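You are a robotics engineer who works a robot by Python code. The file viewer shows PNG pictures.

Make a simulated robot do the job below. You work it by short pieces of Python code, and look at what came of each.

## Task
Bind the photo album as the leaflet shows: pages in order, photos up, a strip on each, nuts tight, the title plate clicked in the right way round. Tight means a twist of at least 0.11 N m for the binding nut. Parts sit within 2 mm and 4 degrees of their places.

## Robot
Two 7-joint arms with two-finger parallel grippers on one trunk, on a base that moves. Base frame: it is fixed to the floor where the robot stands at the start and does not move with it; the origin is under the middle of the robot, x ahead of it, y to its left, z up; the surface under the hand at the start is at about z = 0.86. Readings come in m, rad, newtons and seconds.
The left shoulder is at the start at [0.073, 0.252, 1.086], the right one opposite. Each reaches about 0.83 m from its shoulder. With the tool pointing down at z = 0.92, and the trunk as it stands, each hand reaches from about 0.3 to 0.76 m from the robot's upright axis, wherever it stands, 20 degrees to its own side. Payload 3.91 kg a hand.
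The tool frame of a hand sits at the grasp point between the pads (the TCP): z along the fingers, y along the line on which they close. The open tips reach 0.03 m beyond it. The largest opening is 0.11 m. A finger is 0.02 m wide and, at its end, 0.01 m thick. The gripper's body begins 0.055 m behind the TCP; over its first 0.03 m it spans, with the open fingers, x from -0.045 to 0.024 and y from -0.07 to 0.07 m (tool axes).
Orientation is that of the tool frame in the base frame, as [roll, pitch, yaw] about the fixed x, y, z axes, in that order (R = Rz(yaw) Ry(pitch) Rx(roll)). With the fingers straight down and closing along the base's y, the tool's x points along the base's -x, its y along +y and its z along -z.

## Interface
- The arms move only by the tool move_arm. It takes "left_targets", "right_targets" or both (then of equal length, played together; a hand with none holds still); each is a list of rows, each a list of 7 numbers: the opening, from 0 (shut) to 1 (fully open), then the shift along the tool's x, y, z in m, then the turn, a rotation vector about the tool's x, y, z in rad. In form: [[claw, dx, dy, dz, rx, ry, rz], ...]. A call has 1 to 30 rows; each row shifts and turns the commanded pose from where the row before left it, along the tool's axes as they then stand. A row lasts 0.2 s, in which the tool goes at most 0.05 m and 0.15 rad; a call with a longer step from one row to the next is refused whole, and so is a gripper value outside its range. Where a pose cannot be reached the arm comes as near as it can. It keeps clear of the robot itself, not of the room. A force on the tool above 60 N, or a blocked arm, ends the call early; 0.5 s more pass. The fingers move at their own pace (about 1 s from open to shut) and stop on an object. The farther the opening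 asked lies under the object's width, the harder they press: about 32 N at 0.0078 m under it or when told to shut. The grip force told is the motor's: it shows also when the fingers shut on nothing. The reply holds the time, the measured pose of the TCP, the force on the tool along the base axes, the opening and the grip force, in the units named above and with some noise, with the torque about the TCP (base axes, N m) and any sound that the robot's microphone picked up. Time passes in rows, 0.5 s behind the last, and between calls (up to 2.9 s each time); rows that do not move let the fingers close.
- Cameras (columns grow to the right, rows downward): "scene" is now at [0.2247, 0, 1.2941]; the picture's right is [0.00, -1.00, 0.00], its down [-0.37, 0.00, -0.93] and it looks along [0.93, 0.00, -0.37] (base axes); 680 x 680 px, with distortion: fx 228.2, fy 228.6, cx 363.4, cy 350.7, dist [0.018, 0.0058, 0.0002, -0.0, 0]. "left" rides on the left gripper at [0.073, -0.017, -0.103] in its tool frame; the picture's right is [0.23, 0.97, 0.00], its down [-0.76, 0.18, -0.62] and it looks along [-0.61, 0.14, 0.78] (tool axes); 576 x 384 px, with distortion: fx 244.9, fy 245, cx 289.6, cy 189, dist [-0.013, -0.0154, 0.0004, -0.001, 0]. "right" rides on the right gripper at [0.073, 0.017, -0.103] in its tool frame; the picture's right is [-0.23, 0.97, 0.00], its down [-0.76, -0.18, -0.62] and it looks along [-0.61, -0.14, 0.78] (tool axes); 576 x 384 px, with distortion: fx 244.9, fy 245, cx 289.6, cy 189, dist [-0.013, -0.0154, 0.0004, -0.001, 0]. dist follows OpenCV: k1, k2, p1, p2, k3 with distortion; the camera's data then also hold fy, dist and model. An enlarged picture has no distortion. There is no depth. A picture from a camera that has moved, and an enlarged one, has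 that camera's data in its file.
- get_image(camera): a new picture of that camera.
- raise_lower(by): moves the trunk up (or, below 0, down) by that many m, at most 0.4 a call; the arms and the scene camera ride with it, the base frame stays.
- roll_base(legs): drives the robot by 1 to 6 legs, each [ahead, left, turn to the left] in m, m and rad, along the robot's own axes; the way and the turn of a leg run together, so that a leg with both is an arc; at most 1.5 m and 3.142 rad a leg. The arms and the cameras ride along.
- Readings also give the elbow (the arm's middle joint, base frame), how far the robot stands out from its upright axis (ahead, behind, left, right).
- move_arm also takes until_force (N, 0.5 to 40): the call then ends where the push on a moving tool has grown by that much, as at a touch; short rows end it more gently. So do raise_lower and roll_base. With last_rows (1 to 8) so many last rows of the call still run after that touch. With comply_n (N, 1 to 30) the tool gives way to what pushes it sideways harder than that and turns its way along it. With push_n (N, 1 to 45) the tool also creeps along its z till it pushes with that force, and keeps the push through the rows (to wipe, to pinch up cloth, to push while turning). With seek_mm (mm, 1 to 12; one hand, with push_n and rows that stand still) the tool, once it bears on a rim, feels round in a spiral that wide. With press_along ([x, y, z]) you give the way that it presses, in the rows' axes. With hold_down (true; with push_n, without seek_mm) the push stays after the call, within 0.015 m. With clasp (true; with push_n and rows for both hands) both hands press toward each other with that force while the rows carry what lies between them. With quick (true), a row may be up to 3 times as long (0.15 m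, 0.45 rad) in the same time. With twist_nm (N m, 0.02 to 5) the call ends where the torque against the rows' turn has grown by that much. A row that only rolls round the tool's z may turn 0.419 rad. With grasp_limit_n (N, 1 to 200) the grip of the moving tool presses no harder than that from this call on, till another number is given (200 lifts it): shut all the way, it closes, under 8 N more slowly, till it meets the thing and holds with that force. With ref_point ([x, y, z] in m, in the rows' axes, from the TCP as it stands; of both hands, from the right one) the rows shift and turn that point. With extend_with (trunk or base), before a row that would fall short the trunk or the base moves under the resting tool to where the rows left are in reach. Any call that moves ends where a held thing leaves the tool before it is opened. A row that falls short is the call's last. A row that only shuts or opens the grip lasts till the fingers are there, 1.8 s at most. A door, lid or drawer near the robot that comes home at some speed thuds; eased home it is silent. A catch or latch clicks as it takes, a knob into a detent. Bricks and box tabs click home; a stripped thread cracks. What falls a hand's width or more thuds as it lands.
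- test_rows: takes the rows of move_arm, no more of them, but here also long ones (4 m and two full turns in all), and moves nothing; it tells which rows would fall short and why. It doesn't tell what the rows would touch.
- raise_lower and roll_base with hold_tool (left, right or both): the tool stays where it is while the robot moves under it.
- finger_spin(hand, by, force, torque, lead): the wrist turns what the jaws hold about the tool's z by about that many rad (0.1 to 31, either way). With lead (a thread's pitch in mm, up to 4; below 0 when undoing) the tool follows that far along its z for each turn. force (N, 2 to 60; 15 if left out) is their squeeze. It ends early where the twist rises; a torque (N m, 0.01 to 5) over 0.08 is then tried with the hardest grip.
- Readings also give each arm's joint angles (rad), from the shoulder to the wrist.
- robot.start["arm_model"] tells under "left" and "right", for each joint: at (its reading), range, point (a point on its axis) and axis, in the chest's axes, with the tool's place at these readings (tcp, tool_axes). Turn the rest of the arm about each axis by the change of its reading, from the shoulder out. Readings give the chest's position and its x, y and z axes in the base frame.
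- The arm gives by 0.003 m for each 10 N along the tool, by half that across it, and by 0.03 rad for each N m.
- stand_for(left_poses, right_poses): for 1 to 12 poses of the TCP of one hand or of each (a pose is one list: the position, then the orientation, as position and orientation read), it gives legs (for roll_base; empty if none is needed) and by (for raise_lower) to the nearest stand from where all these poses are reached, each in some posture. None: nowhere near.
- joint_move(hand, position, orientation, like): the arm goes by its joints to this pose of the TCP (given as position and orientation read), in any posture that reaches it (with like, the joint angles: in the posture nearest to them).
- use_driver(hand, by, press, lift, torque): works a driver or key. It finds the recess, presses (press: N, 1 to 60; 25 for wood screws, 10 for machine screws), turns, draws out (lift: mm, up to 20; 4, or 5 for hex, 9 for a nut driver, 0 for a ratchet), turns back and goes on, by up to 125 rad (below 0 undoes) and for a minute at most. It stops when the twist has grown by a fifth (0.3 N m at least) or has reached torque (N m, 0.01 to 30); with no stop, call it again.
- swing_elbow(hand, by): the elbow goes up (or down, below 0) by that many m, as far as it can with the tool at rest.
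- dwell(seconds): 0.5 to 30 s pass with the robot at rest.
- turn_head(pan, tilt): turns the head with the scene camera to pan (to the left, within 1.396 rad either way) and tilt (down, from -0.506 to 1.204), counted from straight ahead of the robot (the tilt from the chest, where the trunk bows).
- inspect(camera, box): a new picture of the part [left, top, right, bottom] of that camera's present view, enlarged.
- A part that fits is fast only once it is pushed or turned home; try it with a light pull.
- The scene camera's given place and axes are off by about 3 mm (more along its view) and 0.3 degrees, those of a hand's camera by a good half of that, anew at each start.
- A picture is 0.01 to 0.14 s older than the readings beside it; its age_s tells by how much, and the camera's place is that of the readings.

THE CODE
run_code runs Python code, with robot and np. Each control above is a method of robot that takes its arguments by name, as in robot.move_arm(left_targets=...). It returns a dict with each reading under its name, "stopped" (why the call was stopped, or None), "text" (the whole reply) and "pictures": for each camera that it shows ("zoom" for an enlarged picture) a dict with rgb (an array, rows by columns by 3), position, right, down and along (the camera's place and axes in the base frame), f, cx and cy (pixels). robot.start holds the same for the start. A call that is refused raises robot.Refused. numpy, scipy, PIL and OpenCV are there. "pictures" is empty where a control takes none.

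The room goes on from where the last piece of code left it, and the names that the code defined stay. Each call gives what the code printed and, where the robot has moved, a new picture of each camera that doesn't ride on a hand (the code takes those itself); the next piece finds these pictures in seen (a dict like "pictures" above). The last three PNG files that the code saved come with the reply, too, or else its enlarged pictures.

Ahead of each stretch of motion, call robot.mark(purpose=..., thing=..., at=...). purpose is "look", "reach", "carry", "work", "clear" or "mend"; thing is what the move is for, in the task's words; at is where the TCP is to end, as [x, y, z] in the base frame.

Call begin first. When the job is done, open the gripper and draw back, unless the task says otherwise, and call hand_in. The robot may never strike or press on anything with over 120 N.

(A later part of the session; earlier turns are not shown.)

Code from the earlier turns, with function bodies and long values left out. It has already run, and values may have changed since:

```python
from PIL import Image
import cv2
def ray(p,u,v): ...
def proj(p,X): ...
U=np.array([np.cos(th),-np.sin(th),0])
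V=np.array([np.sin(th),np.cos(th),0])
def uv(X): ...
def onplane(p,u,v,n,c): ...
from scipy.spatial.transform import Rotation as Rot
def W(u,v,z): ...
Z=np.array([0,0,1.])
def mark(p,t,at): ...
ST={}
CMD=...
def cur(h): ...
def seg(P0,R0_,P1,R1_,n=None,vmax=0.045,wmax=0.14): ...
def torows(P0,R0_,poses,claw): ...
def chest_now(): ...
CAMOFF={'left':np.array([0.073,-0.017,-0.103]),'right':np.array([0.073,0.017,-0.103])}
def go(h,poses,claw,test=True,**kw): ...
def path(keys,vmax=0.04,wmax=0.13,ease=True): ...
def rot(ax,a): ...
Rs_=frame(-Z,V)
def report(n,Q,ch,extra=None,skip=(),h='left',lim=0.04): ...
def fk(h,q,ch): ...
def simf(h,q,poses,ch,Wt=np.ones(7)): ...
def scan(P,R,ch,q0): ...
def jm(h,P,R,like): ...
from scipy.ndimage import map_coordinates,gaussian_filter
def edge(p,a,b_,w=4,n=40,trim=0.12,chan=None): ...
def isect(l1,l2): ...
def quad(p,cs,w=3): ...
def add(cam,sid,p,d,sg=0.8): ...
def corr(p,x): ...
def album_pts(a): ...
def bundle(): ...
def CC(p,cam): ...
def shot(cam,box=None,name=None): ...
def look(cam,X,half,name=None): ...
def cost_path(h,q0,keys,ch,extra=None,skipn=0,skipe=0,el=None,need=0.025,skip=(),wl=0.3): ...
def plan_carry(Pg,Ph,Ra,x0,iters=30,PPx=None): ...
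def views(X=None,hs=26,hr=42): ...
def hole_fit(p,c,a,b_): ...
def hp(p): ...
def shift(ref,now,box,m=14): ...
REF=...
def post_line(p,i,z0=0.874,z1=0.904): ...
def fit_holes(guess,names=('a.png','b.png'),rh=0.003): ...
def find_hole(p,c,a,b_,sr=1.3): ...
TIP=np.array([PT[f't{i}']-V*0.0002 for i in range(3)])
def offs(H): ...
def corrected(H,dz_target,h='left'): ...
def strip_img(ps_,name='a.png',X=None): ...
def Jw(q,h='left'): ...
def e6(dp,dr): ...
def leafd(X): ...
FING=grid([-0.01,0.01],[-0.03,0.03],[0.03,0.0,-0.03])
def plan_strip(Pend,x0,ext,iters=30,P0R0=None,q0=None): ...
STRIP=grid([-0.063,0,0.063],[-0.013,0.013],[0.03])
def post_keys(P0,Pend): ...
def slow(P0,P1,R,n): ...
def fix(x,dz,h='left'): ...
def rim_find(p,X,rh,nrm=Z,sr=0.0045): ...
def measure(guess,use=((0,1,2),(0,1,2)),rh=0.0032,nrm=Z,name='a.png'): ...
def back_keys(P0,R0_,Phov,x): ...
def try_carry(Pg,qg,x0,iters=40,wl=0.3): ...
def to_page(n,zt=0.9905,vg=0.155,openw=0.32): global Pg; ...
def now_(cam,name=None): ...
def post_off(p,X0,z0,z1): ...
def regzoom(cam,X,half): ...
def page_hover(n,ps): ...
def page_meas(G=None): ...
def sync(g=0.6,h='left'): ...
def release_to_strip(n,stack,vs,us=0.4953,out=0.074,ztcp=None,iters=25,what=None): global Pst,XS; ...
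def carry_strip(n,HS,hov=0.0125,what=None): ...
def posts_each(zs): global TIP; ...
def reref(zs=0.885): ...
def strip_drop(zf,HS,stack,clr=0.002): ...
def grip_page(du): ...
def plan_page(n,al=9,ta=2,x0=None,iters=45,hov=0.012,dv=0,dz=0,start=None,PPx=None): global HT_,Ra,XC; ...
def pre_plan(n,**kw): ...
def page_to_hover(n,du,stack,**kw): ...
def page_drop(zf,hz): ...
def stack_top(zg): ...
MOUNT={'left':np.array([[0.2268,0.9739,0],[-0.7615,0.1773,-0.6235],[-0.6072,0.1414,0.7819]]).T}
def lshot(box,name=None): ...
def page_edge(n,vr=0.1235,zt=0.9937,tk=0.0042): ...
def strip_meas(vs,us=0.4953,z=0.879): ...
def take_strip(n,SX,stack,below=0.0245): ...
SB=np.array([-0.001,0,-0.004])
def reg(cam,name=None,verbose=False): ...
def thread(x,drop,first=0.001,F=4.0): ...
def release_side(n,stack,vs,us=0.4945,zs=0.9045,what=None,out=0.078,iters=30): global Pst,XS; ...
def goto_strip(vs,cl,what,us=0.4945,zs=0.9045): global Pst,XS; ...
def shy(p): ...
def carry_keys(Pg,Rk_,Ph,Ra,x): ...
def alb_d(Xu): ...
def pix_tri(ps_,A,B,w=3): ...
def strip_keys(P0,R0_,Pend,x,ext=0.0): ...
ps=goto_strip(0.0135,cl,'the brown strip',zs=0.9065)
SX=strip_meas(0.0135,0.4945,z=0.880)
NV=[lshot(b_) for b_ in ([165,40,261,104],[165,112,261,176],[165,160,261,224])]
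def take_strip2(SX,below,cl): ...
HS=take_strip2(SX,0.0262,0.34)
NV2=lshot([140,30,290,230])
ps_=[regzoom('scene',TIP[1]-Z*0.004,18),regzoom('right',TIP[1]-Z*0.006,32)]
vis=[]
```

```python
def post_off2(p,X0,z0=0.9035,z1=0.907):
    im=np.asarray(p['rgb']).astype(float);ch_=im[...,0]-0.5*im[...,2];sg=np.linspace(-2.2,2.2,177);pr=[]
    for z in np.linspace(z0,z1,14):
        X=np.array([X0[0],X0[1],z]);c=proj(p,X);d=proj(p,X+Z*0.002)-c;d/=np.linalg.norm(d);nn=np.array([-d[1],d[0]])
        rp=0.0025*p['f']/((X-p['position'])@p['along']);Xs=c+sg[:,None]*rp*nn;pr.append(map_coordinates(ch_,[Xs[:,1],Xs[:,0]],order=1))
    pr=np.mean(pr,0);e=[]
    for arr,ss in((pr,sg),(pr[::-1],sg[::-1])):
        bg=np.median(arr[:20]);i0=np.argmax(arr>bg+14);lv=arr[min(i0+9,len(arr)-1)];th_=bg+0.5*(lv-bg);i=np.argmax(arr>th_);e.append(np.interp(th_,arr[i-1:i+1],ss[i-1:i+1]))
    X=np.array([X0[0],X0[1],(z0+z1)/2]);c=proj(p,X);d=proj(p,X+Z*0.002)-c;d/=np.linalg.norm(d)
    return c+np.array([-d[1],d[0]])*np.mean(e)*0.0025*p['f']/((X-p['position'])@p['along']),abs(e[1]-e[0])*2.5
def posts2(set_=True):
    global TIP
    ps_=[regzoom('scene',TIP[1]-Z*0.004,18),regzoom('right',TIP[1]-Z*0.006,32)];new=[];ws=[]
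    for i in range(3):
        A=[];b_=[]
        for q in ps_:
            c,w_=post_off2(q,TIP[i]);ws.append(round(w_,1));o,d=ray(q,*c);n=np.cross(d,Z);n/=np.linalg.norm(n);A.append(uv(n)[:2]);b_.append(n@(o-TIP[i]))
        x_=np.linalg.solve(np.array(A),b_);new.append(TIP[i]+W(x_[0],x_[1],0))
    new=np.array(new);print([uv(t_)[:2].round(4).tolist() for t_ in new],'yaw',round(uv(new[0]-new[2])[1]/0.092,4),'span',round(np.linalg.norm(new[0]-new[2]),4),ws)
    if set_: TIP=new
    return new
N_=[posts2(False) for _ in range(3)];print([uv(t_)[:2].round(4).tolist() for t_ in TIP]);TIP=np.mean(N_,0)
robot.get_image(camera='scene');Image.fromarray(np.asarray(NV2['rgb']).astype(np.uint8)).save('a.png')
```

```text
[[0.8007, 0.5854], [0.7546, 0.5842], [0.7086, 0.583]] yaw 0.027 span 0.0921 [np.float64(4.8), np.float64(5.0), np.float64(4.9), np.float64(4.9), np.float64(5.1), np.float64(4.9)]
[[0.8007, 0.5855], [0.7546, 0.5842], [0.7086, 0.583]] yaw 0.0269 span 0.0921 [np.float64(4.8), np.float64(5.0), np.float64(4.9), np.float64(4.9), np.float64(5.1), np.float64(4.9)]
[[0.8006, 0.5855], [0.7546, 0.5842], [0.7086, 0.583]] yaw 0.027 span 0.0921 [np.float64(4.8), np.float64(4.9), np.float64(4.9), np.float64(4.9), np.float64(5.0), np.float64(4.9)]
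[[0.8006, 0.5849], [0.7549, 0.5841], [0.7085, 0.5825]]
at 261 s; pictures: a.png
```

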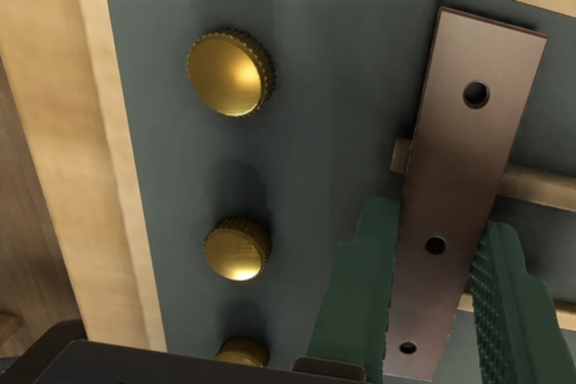

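```python
def post_keys(P0,Pend):
    return [(P0,Rs_),(P0+Z*0.035,Rs_),(W(0.53,0.10,0.972),Rs_),(W(0.66,0.33,0.985),Rs_),(W(0.74,0.53,0.975),Rs_),(Pend+Z*0.012,Rs_)]
P0=CMD['left'][0];Pend=TIP[1]+Z*0.0125-Rs_@HS[1];k=post_keys(P0,Pend);ps=path(k)+seg(Pend+Z*0.012,Rs_,Pend,Rs_,n=2)
Q,E=simf('left',np.array(ST['left_joint angles']),ps,chest_now());report('plan',Q[2:-3],chest_now(),STRIP,lim=0.05);print(E,SB,len(ps));print(Q.round(2))
```

```text
plan 15 q [ 1.29  0.23 -1.18  1.23  1.09 -1.69 -1.63] el [0.8  0.26 1.13] dq 0.15 min|j6| 1.49 {'hand-leaf': 0.033, 'hand-rhand': 0.047, 'held-posts': 0.026}
6.91246716647703e-05 [-0.001  0.    -0.004] 20
[[ 1.07  1.15 -0.98  0.85  1.39 -1.41 -2.89]
 [ 1.08  1.2  -0.97  1.    1.38 -1.46 -2.78]
 [ 1.08  1.21 -0.97  1.16  1.38 -1.49 -2.64]
 [ 1.08  1.21 -0.98  1.28  1.37 -1.51 -2.52]
 [ 1.08  1.2  -0.98  1.39  1.36 -1.53 -2.4 ]
 [ 1.08  1.17 -0.99  1.49  1.34 -1.55 -2.28]
 [ 1.09  1.14 -0.99  1.57  1.32 -1.58 -2.17]
 [ 1.11  1.09 -1.    1.63  1.3  -1.61 -2.06]
 [ 1.12  1.02 -1.02  1.68  1.28 -1.64 -1.97]
 [ 1.14  0.95 -1.03  1.7   1.26 -1.67 -1.88]
 [ 1.16  0.86 -1.05  1.7   1.23 -1.7  -1.8 ]
 [ 1.18  0.76 -1.07  1.68  1.21 -1.72 -1.74]
 [ 1.2   0.66 -1.09  1.64  1.18 -1.73 -1.68]
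 [ 1.22  0.56 -1.12  1.58  1.16 -1.74 -1.64]
 [ 1.25  0.45 -1.14  1.49  1.14 -1.74 -1.62]
 [ 1.27  0.34 -1.16  1.38  1.11 -1.72 -1.61]
 [ 1.29  0.23 -1.18  1.23  1.09 -1.69 -1.63]
 [ 1.29  0.18 -1.19  1.16  1.08 -1.67 -1.64]
 [ 1.29  0.17 -1.19  1.16  1.07 -1.65 -1.65]
 [ 1.28  0.17 -1.2   1.15  1.06 -1.64 -1.65]]
at 261 s; pictures: none, as the robot has not moved
```

```python
x,zf=carry_strip(0,HS,what='the brown strip')
```

```text
plan 15 q [ 1.29  0.23 -1.18  1.24  1.08 -1.69 -1.6 ] el [0.8  0.26 1.13] dq 0.14 min|j6| 1.49 {}
left at [0.7555 0.5844 0.9474] err mm [1.1 0.3 1.5] rot [0.0046 0.0001 0.0011] gap 0.0258 grip 32.6 F [ 0.4 -0.1 -0.4] q [ 1.27  0.17 -1.19  1.16  1.06 -1.65 -1.61] el [0.81 0.28 1.13]
du,dv mm [2.07 1.16] yaw 0.0036 z over tips [12.5 -0. ] [12.6 12.6 12.4 12.5] res [-0.06  0.07  0.04 -0.05]
at 265 s; pictures: scene, a.png
```

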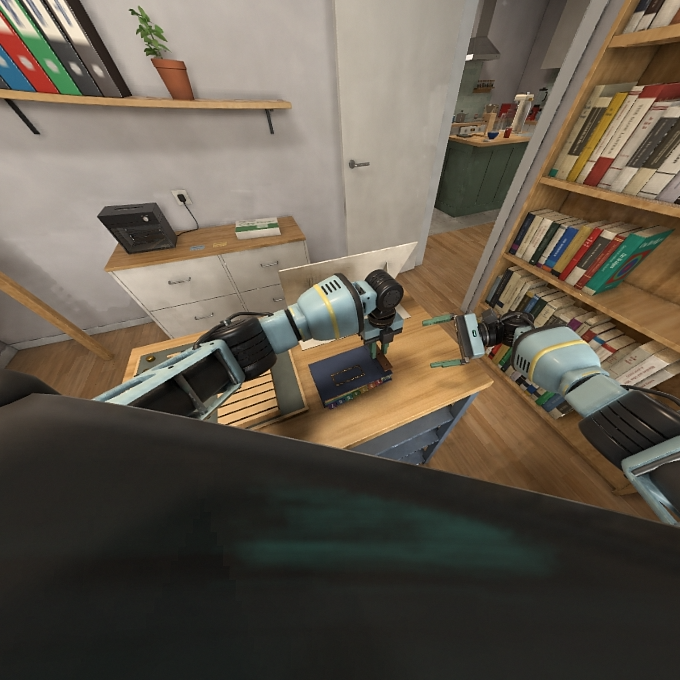

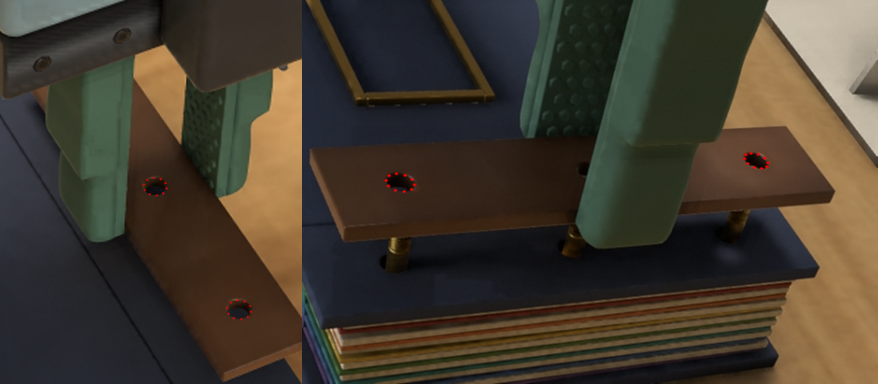

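```python
x,zf=measure(TIP+Z*0.012,((0,1),(0,2)),0.0031)
dr=strip_drop(zf,HS,0.896,clr=0.0012);print(dr)
r=thread(x,dr,first=0.002,F=5)
a=lshot([150,20,450,220],'b.png')
```

```text
du,dv mm [2.01 1.25] yaw 0.0026 z over tips [12.6 -0.1] [12.5 12.5 12.4 12.7] res [-0.08  0.11  0.07 -0.07]
0.019721736829542702
left at [0.7534 0.5821 0.9268] err mm [ 1.  -0.7  0.7] rot [0.0085 0.0022 0.0027] gap 0.0258 grip 31.3 F [0.5 2.6 1.5] q [ 1.25  0.17 -1.2   1.13  1.04 -1.61 -1.64] el [0.81 0.28 1.12]
at 267 s; pictures: scene, a.png, b.png
```

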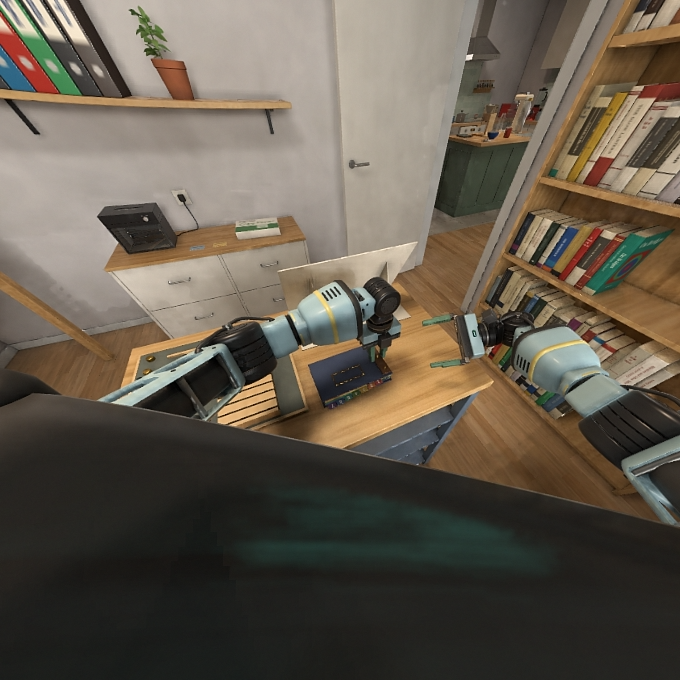

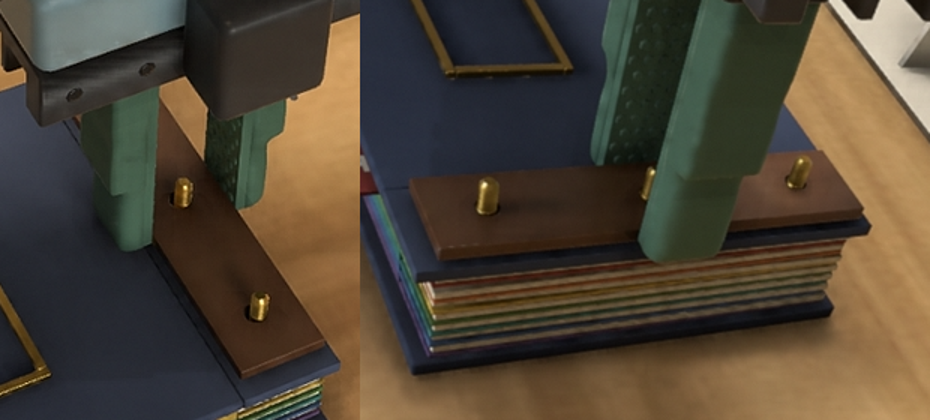

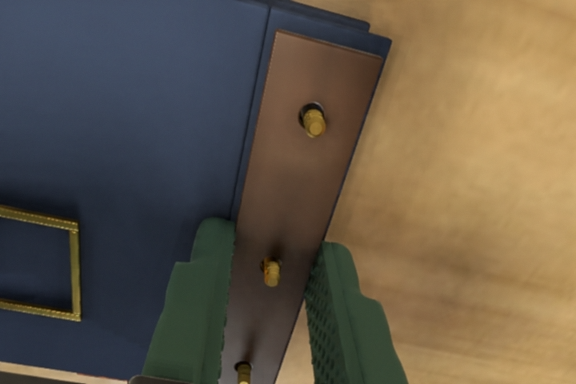

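```python
from scipy.optimize import minimize
def gold(p):
    im=np.asarray(p['rgb']).astype(float);return gaussian_filter((im[...,0]-im[...,2])/(im.sum(2)+30),0.7)
def projN(p,X):
    d=X-np.array(p['position']);z_=d@np.array(p['along']);return np.stack([p['cx']+p['f']*(d@np.array(p['right']))/z_,p['cy']+p['f']*(d@np.array(p['down']))/z_],-1)
AN=np.linspace(0,2*np.pi,72,endpoint=False)
def circ(c,r_,ax=Z):
    e1=np.cross(ax,U);e1/=np.linalg.norm(e1);e2=np.cross(ax,e1);return c+r_*(np.cos(AN)[:,None]*e1+np.sin(AN)[:,None]*e2)
def draw_cyl(p,c0,h_,r_,im=None,ax=Z,col=(255,0,255)):
    im=np.ascontiguousarray(np.asarray(p['rgb']).astype(np.uint8)).copy() if im is None else im
    for dz in(0,h_):
        for w_ in projN(p,circ(c0+ax*dz,r_,ax))[::2]: cv2.circle(im,tuple(int(round(t_*16)) for t_ in w_),12,col if dz else (0,255,255),-1,cv2.LINE_AA,4)
    return im
def sil(p,c0,h_,r_):
    pts=np.vstack([projN(p,circ(c0,r_)),projN(p,circ(c0+Z*h_,r_))]).astype(np.float32);hl=cv2.convexHull(pts)[:,0]
    m=np.zeros(p['rgb'].shape[:2],np.uint8);cv2.fillConvexPoly(m,np.round(hl*16).astype(np.int32),255,cv2.LINE_AA,4);return m/255.
NUT0=np.array([[0.4567,-0.0513],[0.5121,-0.0513],[0.5665,-0.051]])
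views=[(NV[0],0),(NV[1],1),(NV[2],2),(NV2,0),(NV2,1)]
GM=[np.clip((gold(p)-0.02)/0.1,0,1) for p,i in views]
ROI=[cv2.dilate(sil(p,W(*NUT0[i],0.865),0.012,0.016),np.ones((9,9))) for p,i in views]
def cst(x_):
    x_=x_/1000
    return sum((np.abs(sil(p,W(NUT0[i][0]+x_[2*i],NUT0[i][1]+x_[2*i+1],0.865+x_[6]),0.011+x_[7],0.011+x_[8])-g_)*ro).sum()/ro.sum() for (p,i),g_,ro in zip(views,GM,ROI))
res=minimize(cst,np.zeros(9),method='Powell',options=dict(xtol=0.02,ftol=1e-4,maxfev=2500));xx=res.x/1000;print(res.fun,res.x.round(2))
ims=[draw_cyl(p,W(NUT0[i][0]+xx[2*i],NUT0[i][1]+xx[2*i+1],0.865+xx[6]),0.011+xx[7],0.011+xx[8]) for p,i in views]
Image.fromarray(np.hstack([m_[:,80:400] for m_ in ims[:4]])).save('a.png')
```

```text
0.1887618388625201 [ 2.29  0.9   2.89  0.8   4.57  0.4  -1.05 -1.37 -0.95]
at 267 s; pictures: a.png
```

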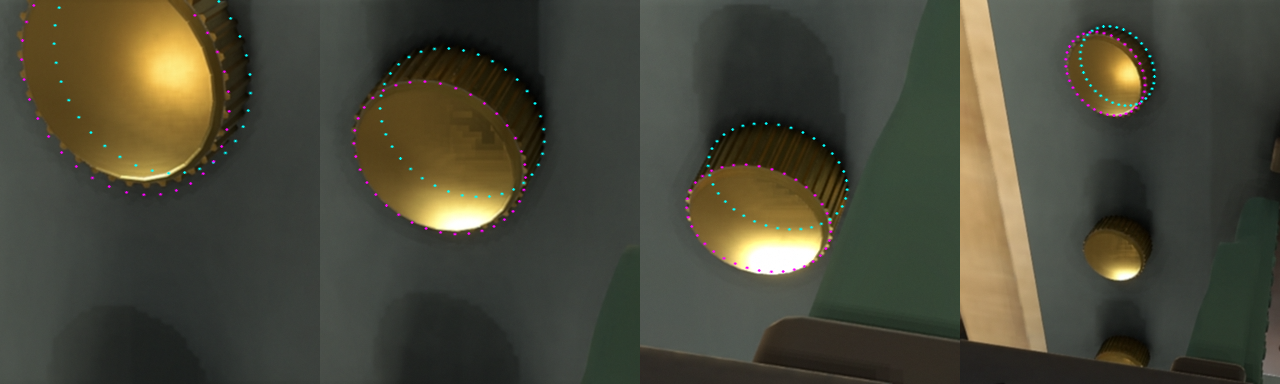

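```python
osc=np.array(REF['scene']['p']['position']);ol=np.array(NV[1]['position']);print(uv(osc),uv(ol))
NUT=[]
for i in range(3):
    Xs=W(*NUT0[i],0.877);Xl=W(NUT0[i][0]+xx[2*i],NUT0[i][1]+xx[2*i+1],0.865+xx[6]+0.011+xx[7])
    d1=Xs-osc;d2=Xl-ol;t_=np.linalg.lstsq(np.c_[d1,-d2],ol-osc,rcond=None)[0];A_=osc+d1*t_[0];B_=ol+d2*t_[1];print(uv(A_).round(4),uv(B_).round(4));NUT.append(uv((A_+B_)/2))
ch=chest_now();q0=np.array(ST['left_joint angles'])
for i in (2,1,0):
  for yw in(0,45,90):
    Rn=rot(Z,np.radians(yw))@Rs_;Pn=W(NUT[i][0],NUT[i][1],0.899)
    ps=path([CMD['left'],(CMD['left'][0]+Z*0.04,CMD['left'][1]),(W(0.66,0.3,0.98),rot(Z,np.radians(yw/2))@Rs_),(Pn+Z*0.04,Rn),(Pn,Rn)])
    Q,E=simf('left',q0,ps,ch);P_,R_,pts,ax=fk('left',Q[-1],ch);print(i,yw,round(E,4),Q[-1].round(2),'wrist dist',round(np.linalg.norm(pts[5]-pts[1]),3))
print(uv(pts).round(3) if False else [uv(p_).round(3).tolist() for p_ in pts])
```

```text
[1.1369 0.3699 1.4326] [ 0.4214 -0.0049  1.0336]
[ 0.4583 -0.0503  0.8783] [ 0.458  -0.0492  0.8779]
[ 0.5131 -0.0506  0.8779] [ 0.5128 -0.0494  0.8774]
[ 0.5675 -0.0503  0.878 ] [ 0.5673 -0.0495  0.8776]
2 0 0.0003 [ 0.78  1.45 -1.06  1.2   1.63 -1.15 -2.82] wrist dist 0.562
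2 45 0.0003 [ 0.71  1.44 -0.98  1.2   1.62 -1.16 -2.03] wrist dist 0.562
2 90 0.0003 [ 0.62  1.44 -0.87  1.2   1.6  -1.17 -1.25] wrist dist 0.562
1 0 0.0009 [ 0.95  1.23 -1.03  0.82  1.52 -1.28 -3.  ] wrist dist 0.611
1 45 0.0001 [ 0.89  1.21 -0.89  0.81  1.45 -1.32 -2.23] wrist dist 0.612
1 90 0.0001 [ 0.84  1.2  -0.79  0.81  1.4  -1.34 -1.44] wrist dist 0.612
0 0 0.036 [ 1.12  1.14 -1.17  0.64  1.5  -1.26 -3.  ] wrist dist 0.626
0 45 0.0215 [ 1.09  1.01 -0.79  0.44  1.21 -1.39 -2.42] wrist dist 0.638
0 90 0.0248 [ 1.28  0.87 -0.74  0.08  1.04 -1.35 -1.82] wrist dist 0.642
[[1.114, 0.185, 1.258], [1.073, 0.128, 1.258], [0.982, 0.099, 1.231], [0.756, 0.055, 1.182], [0.673, 0.008, 1.145], [0.475, -0.039, 1.097], [0.475, -0.04, 1.042]]
at 267 s; pictures: none, as the robot has not moved
```

```python
RN=rot(Z,np.pi/2)@Rs_
def pose6(P,R): return [float(t_) for t_ in np.r_[P,Rot.from_matrix(R).as_euler('xyz')]]
NUT=np.array([[0.458,-0.0498],[0.513,-0.050],[0.5675,-0.050]])
print(robot.stand_for(left_poses=[pose6(W(*NUT[0],0.90),RN),pose6(W(*NUT[0],0.93),RN)]))
print(robot.stand_for(left_poses=[pose6(W(*NUT[0],0.90),RN),pose6(W(*NUT[0],0.93),RN),pose6(TIP[2]+Z*0.04,RN),pose6(TIP[0]+Z*0.025,RN)]))
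ps=path([CMD['left'],(CMD['left'][0]+Z*0.04,CMD['left'][1]),(W(0.66,0.3,0.98),rot(Z,np.radians(45))@Rs_),(W(*NUT[0],0.94),RN),(W(*NUT[0],0.90),RN)])
print(robot.test_rows(left_targets=torows(*CMD['left'],ps,0.3))['text'])
print(r['text'])
```

```text
{'stopped': None, 'text': 'legs: [[0.0, 0.9, 0.0], [0.0, 0.0, -0.262]]\nby: -0.1', 'legs': [[0.0, 0.9, 0.0], [0.0, 0.0, -0.262]], 'by': -0.1, 'pictures': {}}
{'stopped': None, 'text': 'legs: []\nby: -0.2', 'legs': [], 'by': -0.2, 'pictures': {}}
left hand would fall short: row 20, 21, 22 (row 20: the arm is stretched; short by 0.007 m and 0.017 rad; the last pose is in reach with the trunk moved by -0.05 m; with extend_with the robot looks for a place from which the rows are in reach)
t: 266.6
left_position: [0.8816, 0.3596, 0.9268]
left_orientation: [3.133, -0.002, 2.899]
left_wrist_force: [1.2, 2.4, 1.5]
left_torque: [0.02, -0.07, -0.01]
left_finger_gap: 0.0258
left_grasp_force: 31.3
left_joint angles: [1.248, 0.171, -1.203, 1.134, 1.044, -1.606, -1.635]
left_elbow: [0.8524, 0.0561, 1.1195]
right_position: [0.9933, 0.4786, 0.9778]
right_orientation: [2.13, -1.049, -1.188]
right_wrist_force: [0.2, 0.1, -0.1]
right_torque: [0.0, -0.01, -0.02]
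right_finger_gap: 0.1101
right_grasp_force: 0.2
right_joint angles: [1.185, 0.34, -1.107, 0.689, -0.763, 1.421, -2.206]
right_elbow: [1.3396, 0.4295, 1.1076]
left joints allow a turn about the tool's z of: [1.396, -5.061]
trunk travel left (down, up): [-0.511, 0.003]
robot x, y, heading: [1.2711, -0.0063, 2.254]
stands out: [0.632, 0.28, 0.359, 0.412]
chest position: [1.2758, -0.0187, 1.2603]
chest axes: [[-0.6295, 0.765, -0.1362], [-0.7722, -0.6354, 0.0002], [-0.0864, 0.1053, 0.9907]]
head pan, tilt: [0.201, 0.85]
at 267 s; pictures: scene
```

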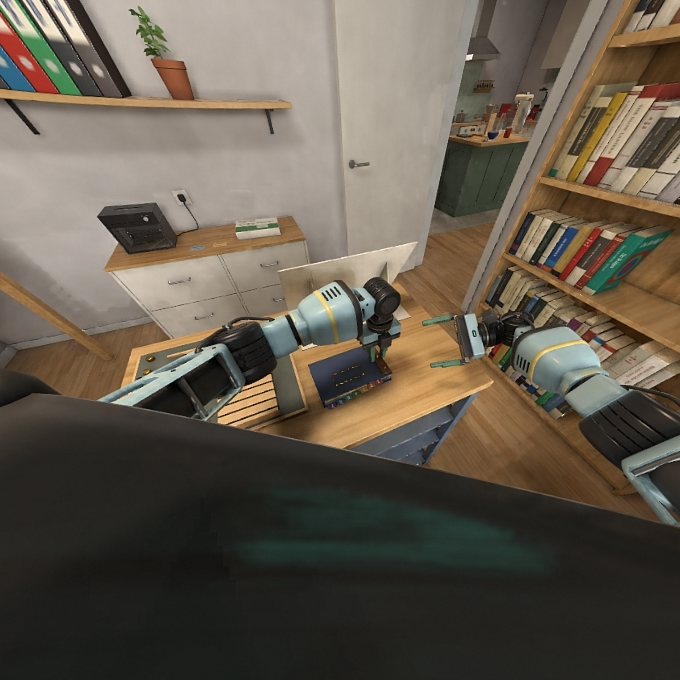

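```python
sync(0.5);P,R=CMD['left'];Ph=W(*NUT[2],0.928)
k=[(P,R),(P+Z*0.035,R),(W(0.70,0.42,0.985),rot(Z,np.radians(28))@Rs_),(W(0.585,0.03,0.965),rot(Z,np.radians(85))@Rs_),(Ph,RN)]
ps=path(k);Q,E=simf('left',np.array(ST['left_joint angles']),ps,chest_now());report('',Q[2:],chest_now(),FING,lim=0.04);print(E,[uv(p_).round(3).tolist() for p_,_ in ps[:4]])
mark('clear','the brown strip',P+Z*0.035)
n_=2
r=go('left',[(P,R)]+ps[:n_],[0.32]*(n_+1))
mark('reach','the first binding nut',W(*NUT[2],0.90))
r=go('left',ps[n_:],0.29)
a=lshot([150,20,450,220],'a.png');wide=lshot([0,0,576,384],'b.png');reg('right','c.png');
```

```text
18 q [ 0.63  1.49 -0.84  1.25  1.61 -1.22 -1.23] el [ 0.85 -0.12  1.22] dq 0.11 min|j6| 1.22 {'held-table': 0.038, 'held-posts': 0.039}
0.0004638626994119593 [[0.753, 0.582, 0.949], [0.75, 0.573, 0.97], [0.738, 0.538, 0.977], [0.727, 0.502, 0.981]]
left at [0.7493 0.5731 0.9699] err mm [-0.4  0.4  0.3] rot [-0.0031  0.001  -0.0038] gap 0.0348 grip 0.1 F [ 0.3 -1.  -0.4] q [ 1.29  0.21 -1.16  1.22  1.07 -1.7  -1.53] el [0.8  0.27 1.13]
left at [ 0.5666 -0.0504  0.9298] err mm [-0.9 -0.4  1.8] rot [-0.002  -0.0036  0.0003] gap 0.0319 grip 0.1 F [-0.2  0.  -0.7] q [ 0.61  1.48 -0.81  1.24  1.6  -1.24 -1.24] el [ 0.85 -0.12  1.22]
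at 272 s; pictures: scene, a.png, b.png, c.png
```

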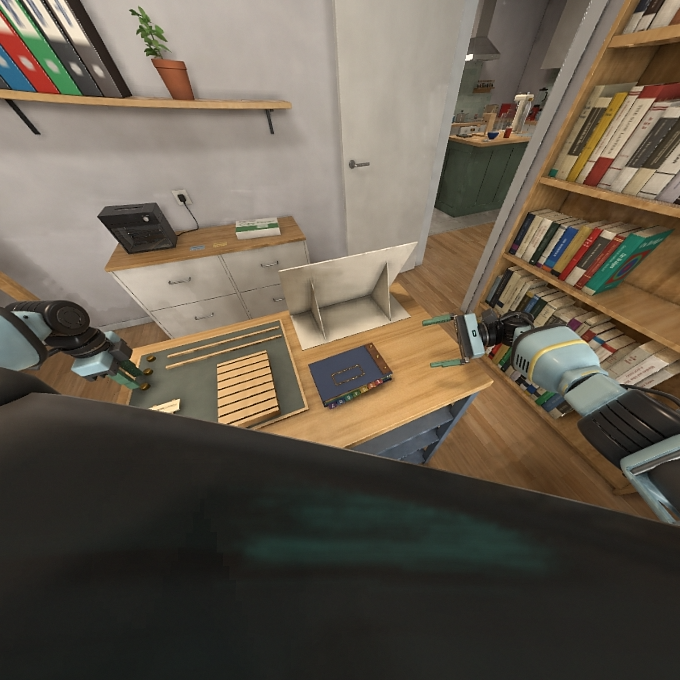

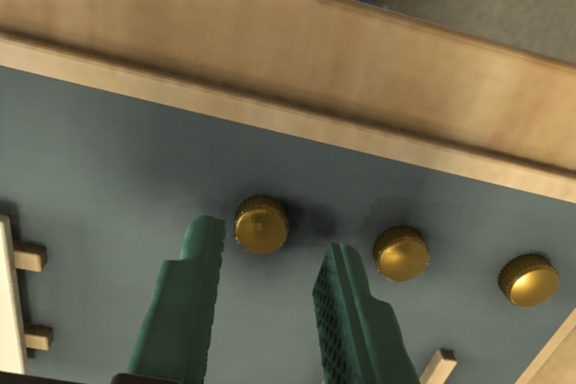

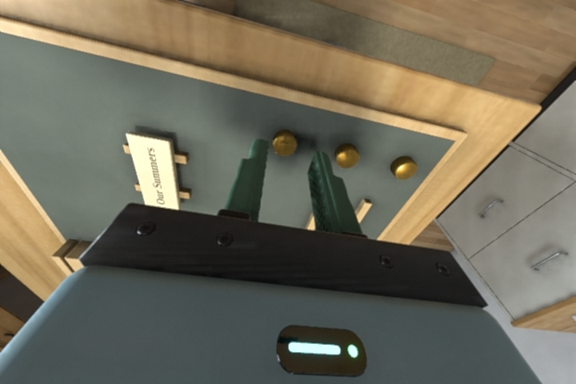

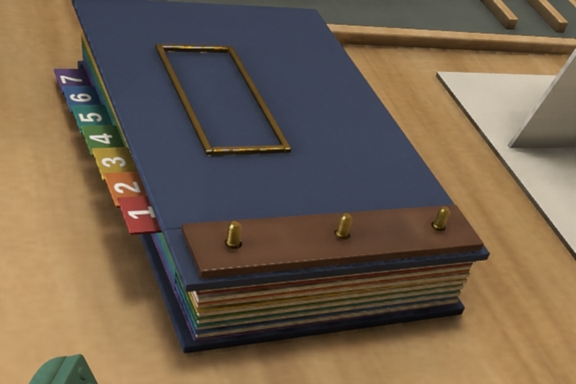

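```python
def nut_fit(p,c0,h_=0.0098,r_=0.0099,free=False,ax=None):
    g_=np.clip((gold(p)-0.02)/0.1,0,1);ro=cv2.dilate(sil(p,c0,h_,r_+0.003),np.ones((5,5)))
    def cf(x_):
        x_=np.r_[x_,0,0][:4]/1000;return (np.abs(sil(p,c0+W(x_[0],x_[1],0),h_+x_[2],r_+x_[3])-g_)*ro).sum()/ro.sum()
    n_=4 if free else 2
    rs=minimize(cf,np.zeros(n_),method='Nelder-Mead',options=dict(initial_simplex=np.vstack([np.zeros(n_),np.eye(n_)*0.8]),xatol=0.02,fatol=1e-5));x_=np.r_[rs.x,0,0][:4]/1000
    return c0+W(x_[0],x_[1],0),h_+x_[2],r_+x_[3],rs.fun
def lzoom(X,half):
    p=lshot([0,0,576,384]) if 'LW' not in globals() else None
    P,R=CMD['left'];q=dict(wide);q['position']=P+R@CAMOFF['left'];q['right'],q['down'],q['along']=(R@MOUNT['left']).T;c=projN(q,X);cw=np.array([289.6,189.])+(c-[q['cx'],q['cy']])*244.9/q['f']
    return lshot([cw[0]-1.5*half,cw[1]-half,cw[0]+1.5*half,cw[1]+half])
LW=1;ims=[]
for i in(2,1,0):
    p=lzoom(W(*NUT[i],0.873),32)
    c,h_,r_,f_=nut_fit(p,W(*NUT[i],0.868),free=True);print(i,uv(c).round(4),round(h_,4),round(r_,4),round(f_,3),uv(nut_fit(p,W(*NUT[i],0.868))[0]).round(4));ims.append(draw_cyl(p,c,h_,r_)[:,140:440])
Image.fromarray(np.hstack(ims)).save('a.png')
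PLV=lshot([100,115,220,215],'b.png')
reref_old=reref
def reref2():
    global posts_each
    pe=posts_each;posts_each=lambda zs:None
    try: reref(0.9)
    finally: posts_each=pe
reref2();N_=posts2(False)
```

```text
2 [ 0.5703 -0.0479  0.868 ] 0.0083 0.01 0.01 [ 0.5704 -0.0483  0.868 ]
1 [ 0.515  -0.0482  0.868 ] 0.0089 0.01 0.01 [ 0.5153 -0.0484  0.868 ]
0 [ 0.4598 -0.0484  0.868 ] 0.0094 0.01 0.014 [ 0.46   -0.0485  0.868 ]
[[0.7997, 0.585], [0.7534, 0.5836], [0.7069, 0.5824]] yaw 0.0283 span 0.0929 [np.float64(3.9), np.float64(4.5), np.float64(3.7), np.float64(4.2), np.float64(3.5), np.float64(3.7)]
at 272 s; pictures: a.png, b.png
```

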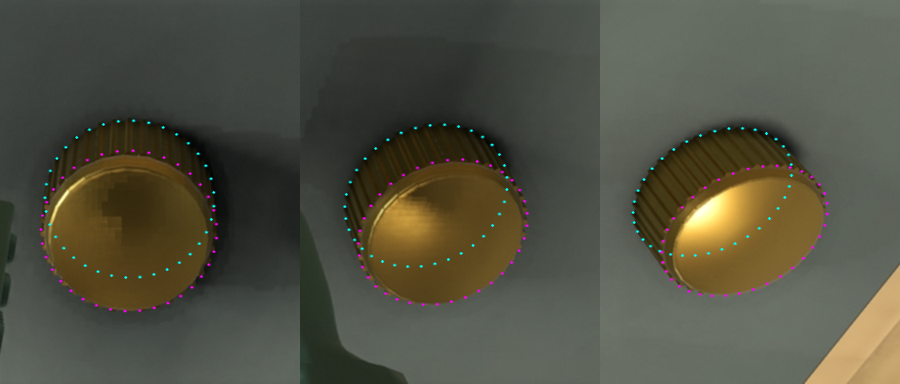

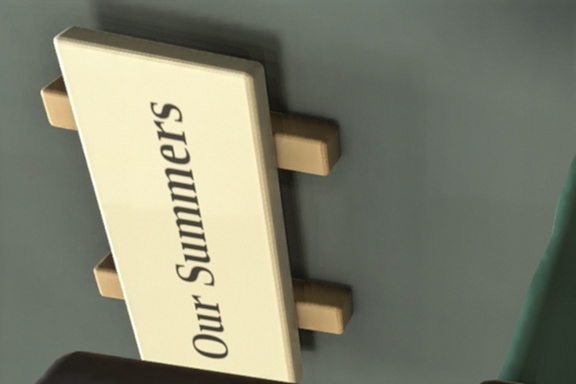

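```python
NUT=np.array([[0.4599,-0.0484],[0.5151,-0.0483],[0.5703,-0.0481]])
P,R=CMD['left'];Pn=W(*NUT[2],0.9003);d=Pn-P
mark('reach','the first binding nut',Pn)
ps=seg(P,R,Pn-Z*d[2]*0.5,R,n=1)+seg(Pn-Z*d[2]*0.5,R,Pn,R,n=2)
r=go('left',ps+[ps[-1]],[0.29]*3+[0.0])
p=lzoom(Pn-Z*0.027,36);NH=p
im=draw_cyl(p,Pn-Z*0.0323,0.009,0.01)
for sx in(-1,1):
    for sy in(-1,1):
        for zz in(0.03,0.02,0.01): cv2.circle(im,tuple(int(round(t_*16)) for t_ in projN(p,Pn+R@np.array([sx*0.01,sy*0.01,zz]))),24,(255,255,255),-1,cv2.LINE_AA,4)
Image.fromarray(cv2.resize(im,None,fx=1.6,fy=1.6,interpolation=cv2.INTER_CUBIC)).save('a.png')
look('scene',Pn-Z*0.02,20,'b.png');
```

```text
left at [ 0.5685 -0.0498  0.9034] err mm [-1.8 -1.7  3.1] rot [-0.002  -0.0046 -0.0007] gap 0.0188 grip 32.4 F [-0.2  0.1 -0.1] q [ 0.59  1.44 -0.83  1.21  1.58 -1.19 -1.24] el [ 0.85 -0.11  1.21]
at 273 s; pictures: scene, a.png, b.png
```

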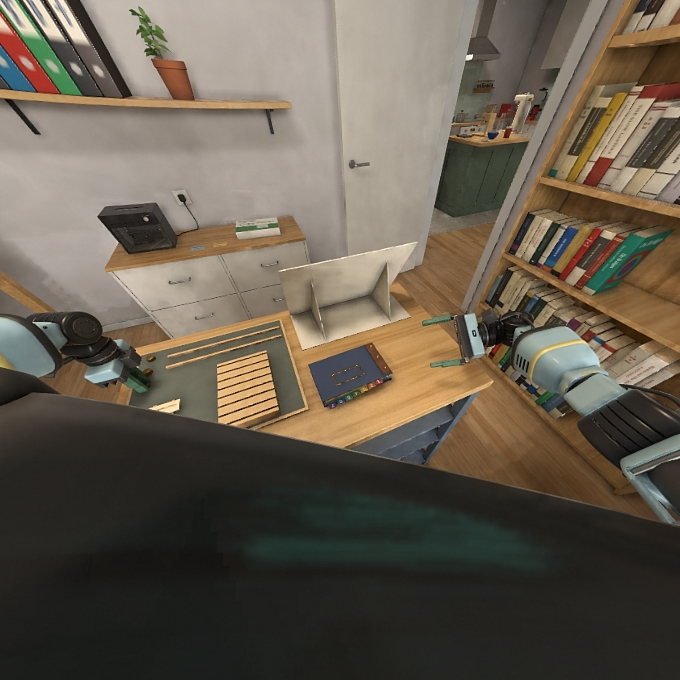

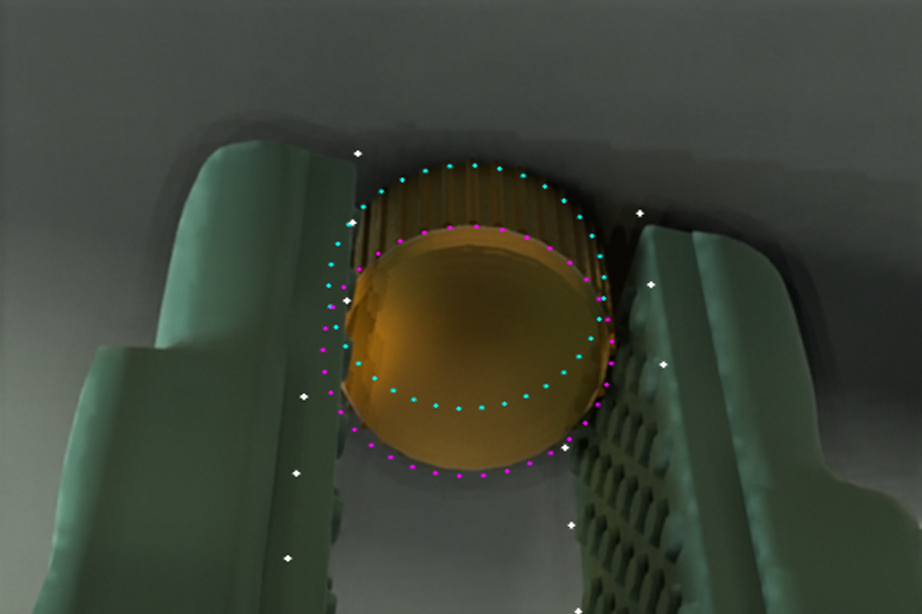

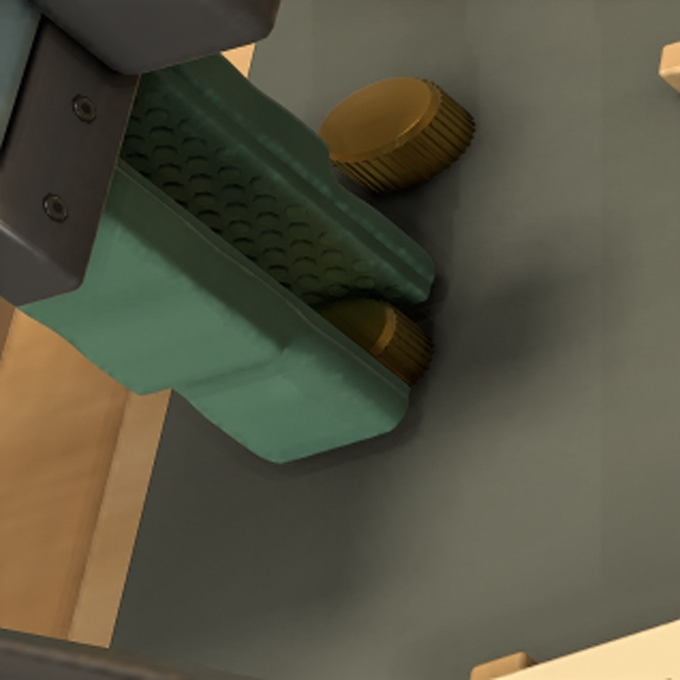

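```python
NB=0.0323   # nut's bottom below the TCP
def nut_path(i,hov=0.012):
    P,R=CMD['left'];Pe=TIP[i]+Z*(0.0025+hov+NB);u0=uv(P)[0]
    k=[(P,R),(P+Z*0.035+V*0.004,R),(W(0.6*u0+0.4*uv(Pe)[0]+0.01,0.22,0.985),RN),(Pe+Z*0.024-V*0.05-U*0.008,RN),(Pe+Z*0.008,RN)]
    ps=path(k)+[(Pe,RN)];Q,E=simf('left',np.array(ST['left_joint angles']),ps,chest_now());report('plan',Q[2:-3],chest_now(),FING,lim=0.04);print(round(E,4),Q[-1].round(2));return ps
sync(0.4);ps=nut_path(1)
mark('carry','the first binding nut',TIP[1]+Z*0.03)
r=go('left',ps,0.0)
LA=lshot([150,20,450,220],'a.png')
ps_=[regzoom('scene',TIP[1]+Z*0.004,20),regzoom('right',TIP[1]+Z*0.002,40)]
Image.fromarray(np.hstack([cv2.resize(np.asarray(ps_[0]['rgb']).astype(np.uint8),(384,384),interpolation=cv2.INTER_AREA),np.asarray(ps_[1]['rgb']).astype(np.uint8)])).save('b.png')
```

```text
plan 15 q [ 1.18  0.3  -1.02  1.4   1.   -1.82 -0.07] el [0.79 0.23 1.11] dq 0.12 min|j6| 1.31 {}
0.0001 [ 1.21  0.14 -1.06  1.16  0.95 -1.73 -0.12]
left at [0.7558 0.5839 0.956 ] err mm [ 1.2 -0.3  2. ] rot [-0.002  -0.0016 -0.0007] gap 0.0188 grip 31.8 F [-0.3 -0.4  0.5] q [ 1.26  0.16 -1.14  1.16  1.03 -1.69 -0.09] el [0.8  0.28 1.12]
at 278 s; pictures: scene, a.png, b.png
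```

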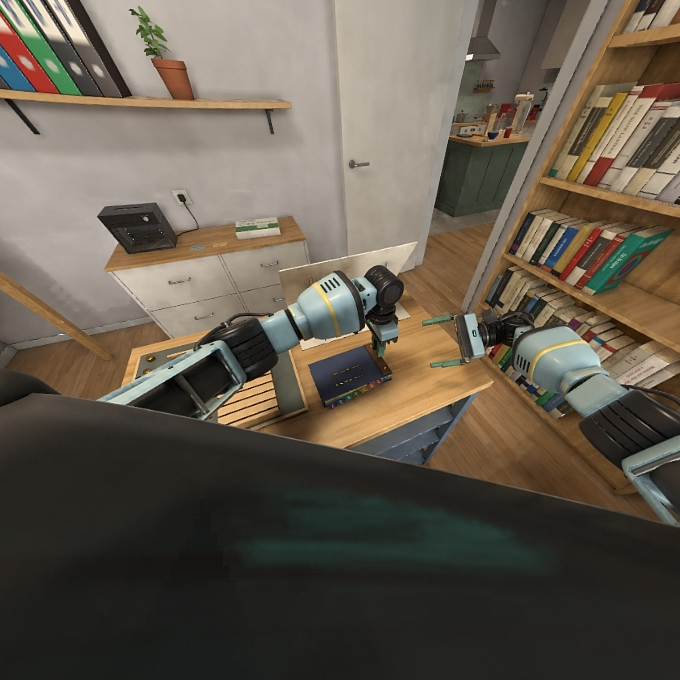

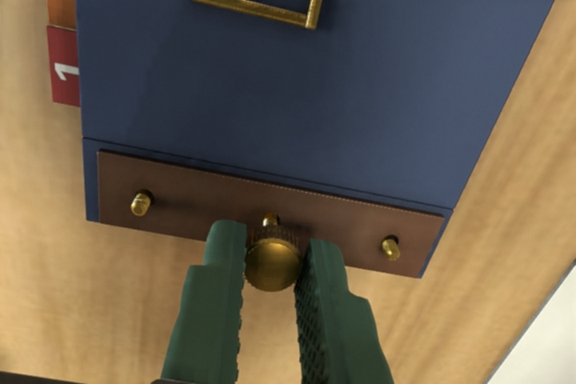

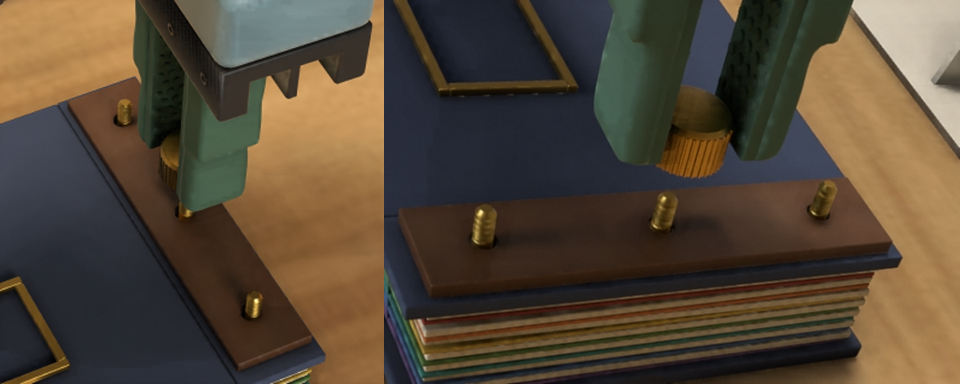

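```python
def up(im,c,hw,hh,k=3):
    M=np.array([[k,0,hw*k-k*c[0]],[0,k,hh*k-k*c[1]]],float);return cv2.warpAffine(im,M,(2*hw*k,2*hh*k),flags=cv2.INTER_CUBIC),(lambda w_:(np.asarray(w_)-c)*k+[hw*k,hh*k])
def dots(im,pts,col,rad=16):
    for w_ in np.reshape(pts,(-1,2)): cv2.circle(im,tuple(int(round(t_*16)) for t_ in w_),rad,col,-1,cv2.LINE_AA,4)
def post_pts(t_): return np.vstack([circ(t_-Z*0.0072,0.0025)[::6],circ(t_+Z*0.0005,0.0025)[::6],circ(t_+Z*0.0025,0.0013)[::12]])
def nut_view(i,off=np.zeros(3),name='a.png'):
    P,R=CMD['left'];c0=TIP[i]*[1,1,0]+Z*(P[2]-NB)+off;out=[]
    for p in(regzoom('scene',TIP[i]+Z*0.008,14),regzoom('right',TIP[i]+Z*0.008,32)):
        im,f_=up(np.asarray(p['rgb']).astype(np.uint8),projN(p,TIP[i]+Z*0.01),110,110,2)
        dots(im,f_(projN(p,circ(c0,0.01)[::2])),(0,255,255));dots(im,f_(projN(p,circ(c0+Z*0.009,0.01)[::2])),(255,0,255));dots(im,f_(projN(p,post_pts(TIP[i]))),(255,255,255),12);out.append(im)
    Image.fromarray(np.hstack(out)).save(name)
nut_view(1)
out=[]
for i in range(3):
    p=lzoom(TIP[i]+Z*(0.006 if i==1 else 0),32);im,f_=up(np.asarray(p['rgb']).astype(np.uint8),projN(p,TIP[i]+Z*(0.01 if i==1 else -0.003)),90,120,2);dots(im,f_(projN(p,post_pts(TIP[i]))),(255,255,255),12)
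    if i==1:
        c0=CMD['left'][0]-Z*NB;dots(im,f_(projN(p,circ(c0,0.01)[::2])),(0,255,255));dots(im,f_(projN(p,circ(c0+Z*0.009,0.01)[::2])),(255,0,255))
    out.append(im)
Image.fromarray(np.hstack(out)).save('b.png')
```

```text
at 278 s; pictures: a.png, b.png
```

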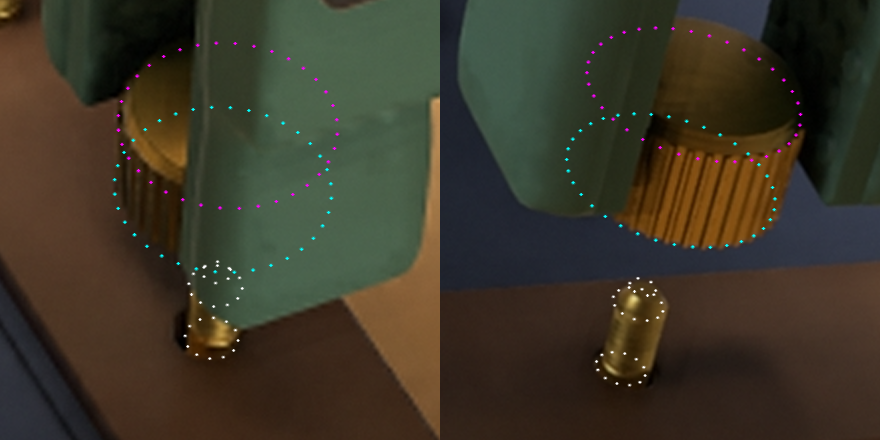

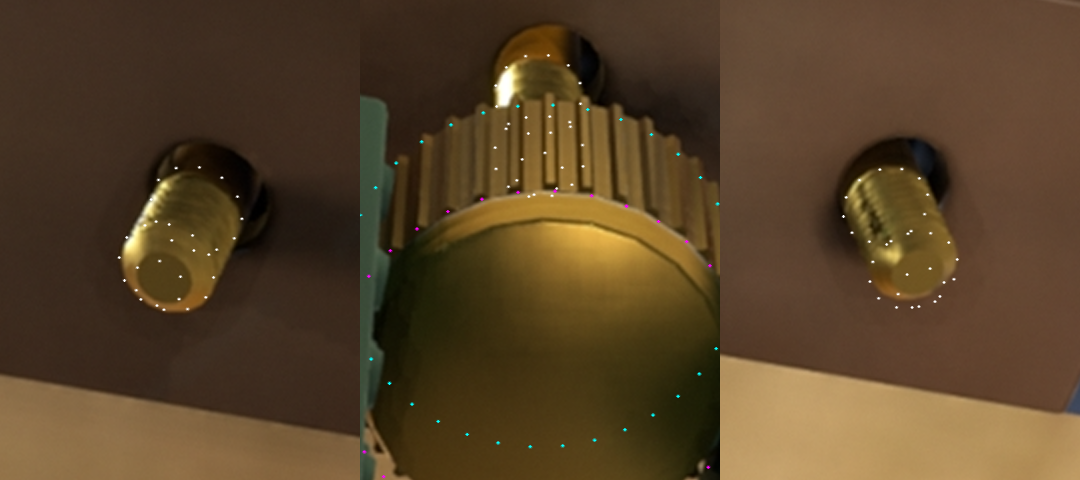

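```python
P,R=CMD['left'];z_start=cur('left')[0][2];P1=P+W(0.0002,-0.0001,-0.009);P2=P1-Z*0.011
r=go('left',[(P1,R)]+seg(P1,R,P2,R,n=5),0.0,until_force=3)
print(z_start-cur('left')[0][2]);
if r['stopped']: CMD['left']=(P2*[1,1,0]+Z*(P[2]-(z_start-cur('left')[0][2])),R)
print(uv(CMD['left'][0]));nut_view(1)
```

```text
STOPPED stopped in row 6 (left hand): the force on the tool changed by as much as was asked; the commanded pose now lies on the row's line, as far along as the tool got
left at [0.7552 0.5848 0.9377] err mm [0.4 0.7 3.7] rot [-0.002  -0.0016 -0.0007] gap 0.0188 grip 32.3 F [-1.   0.1  0.1] q [ 1.24  0.15 -1.15  1.14  1.01 -1.66 -0.1 ] el [0.81 0.28 1.12]
  > stopped in row 6 (left hand): the force on the tool changed by as much as was asked; the commanded pose now lies on the row's line, as far along as the tool got
0.018299999999999983
[0.7548 0.5841 0.9357]
at 280 s; pictures: scene, a.png
```

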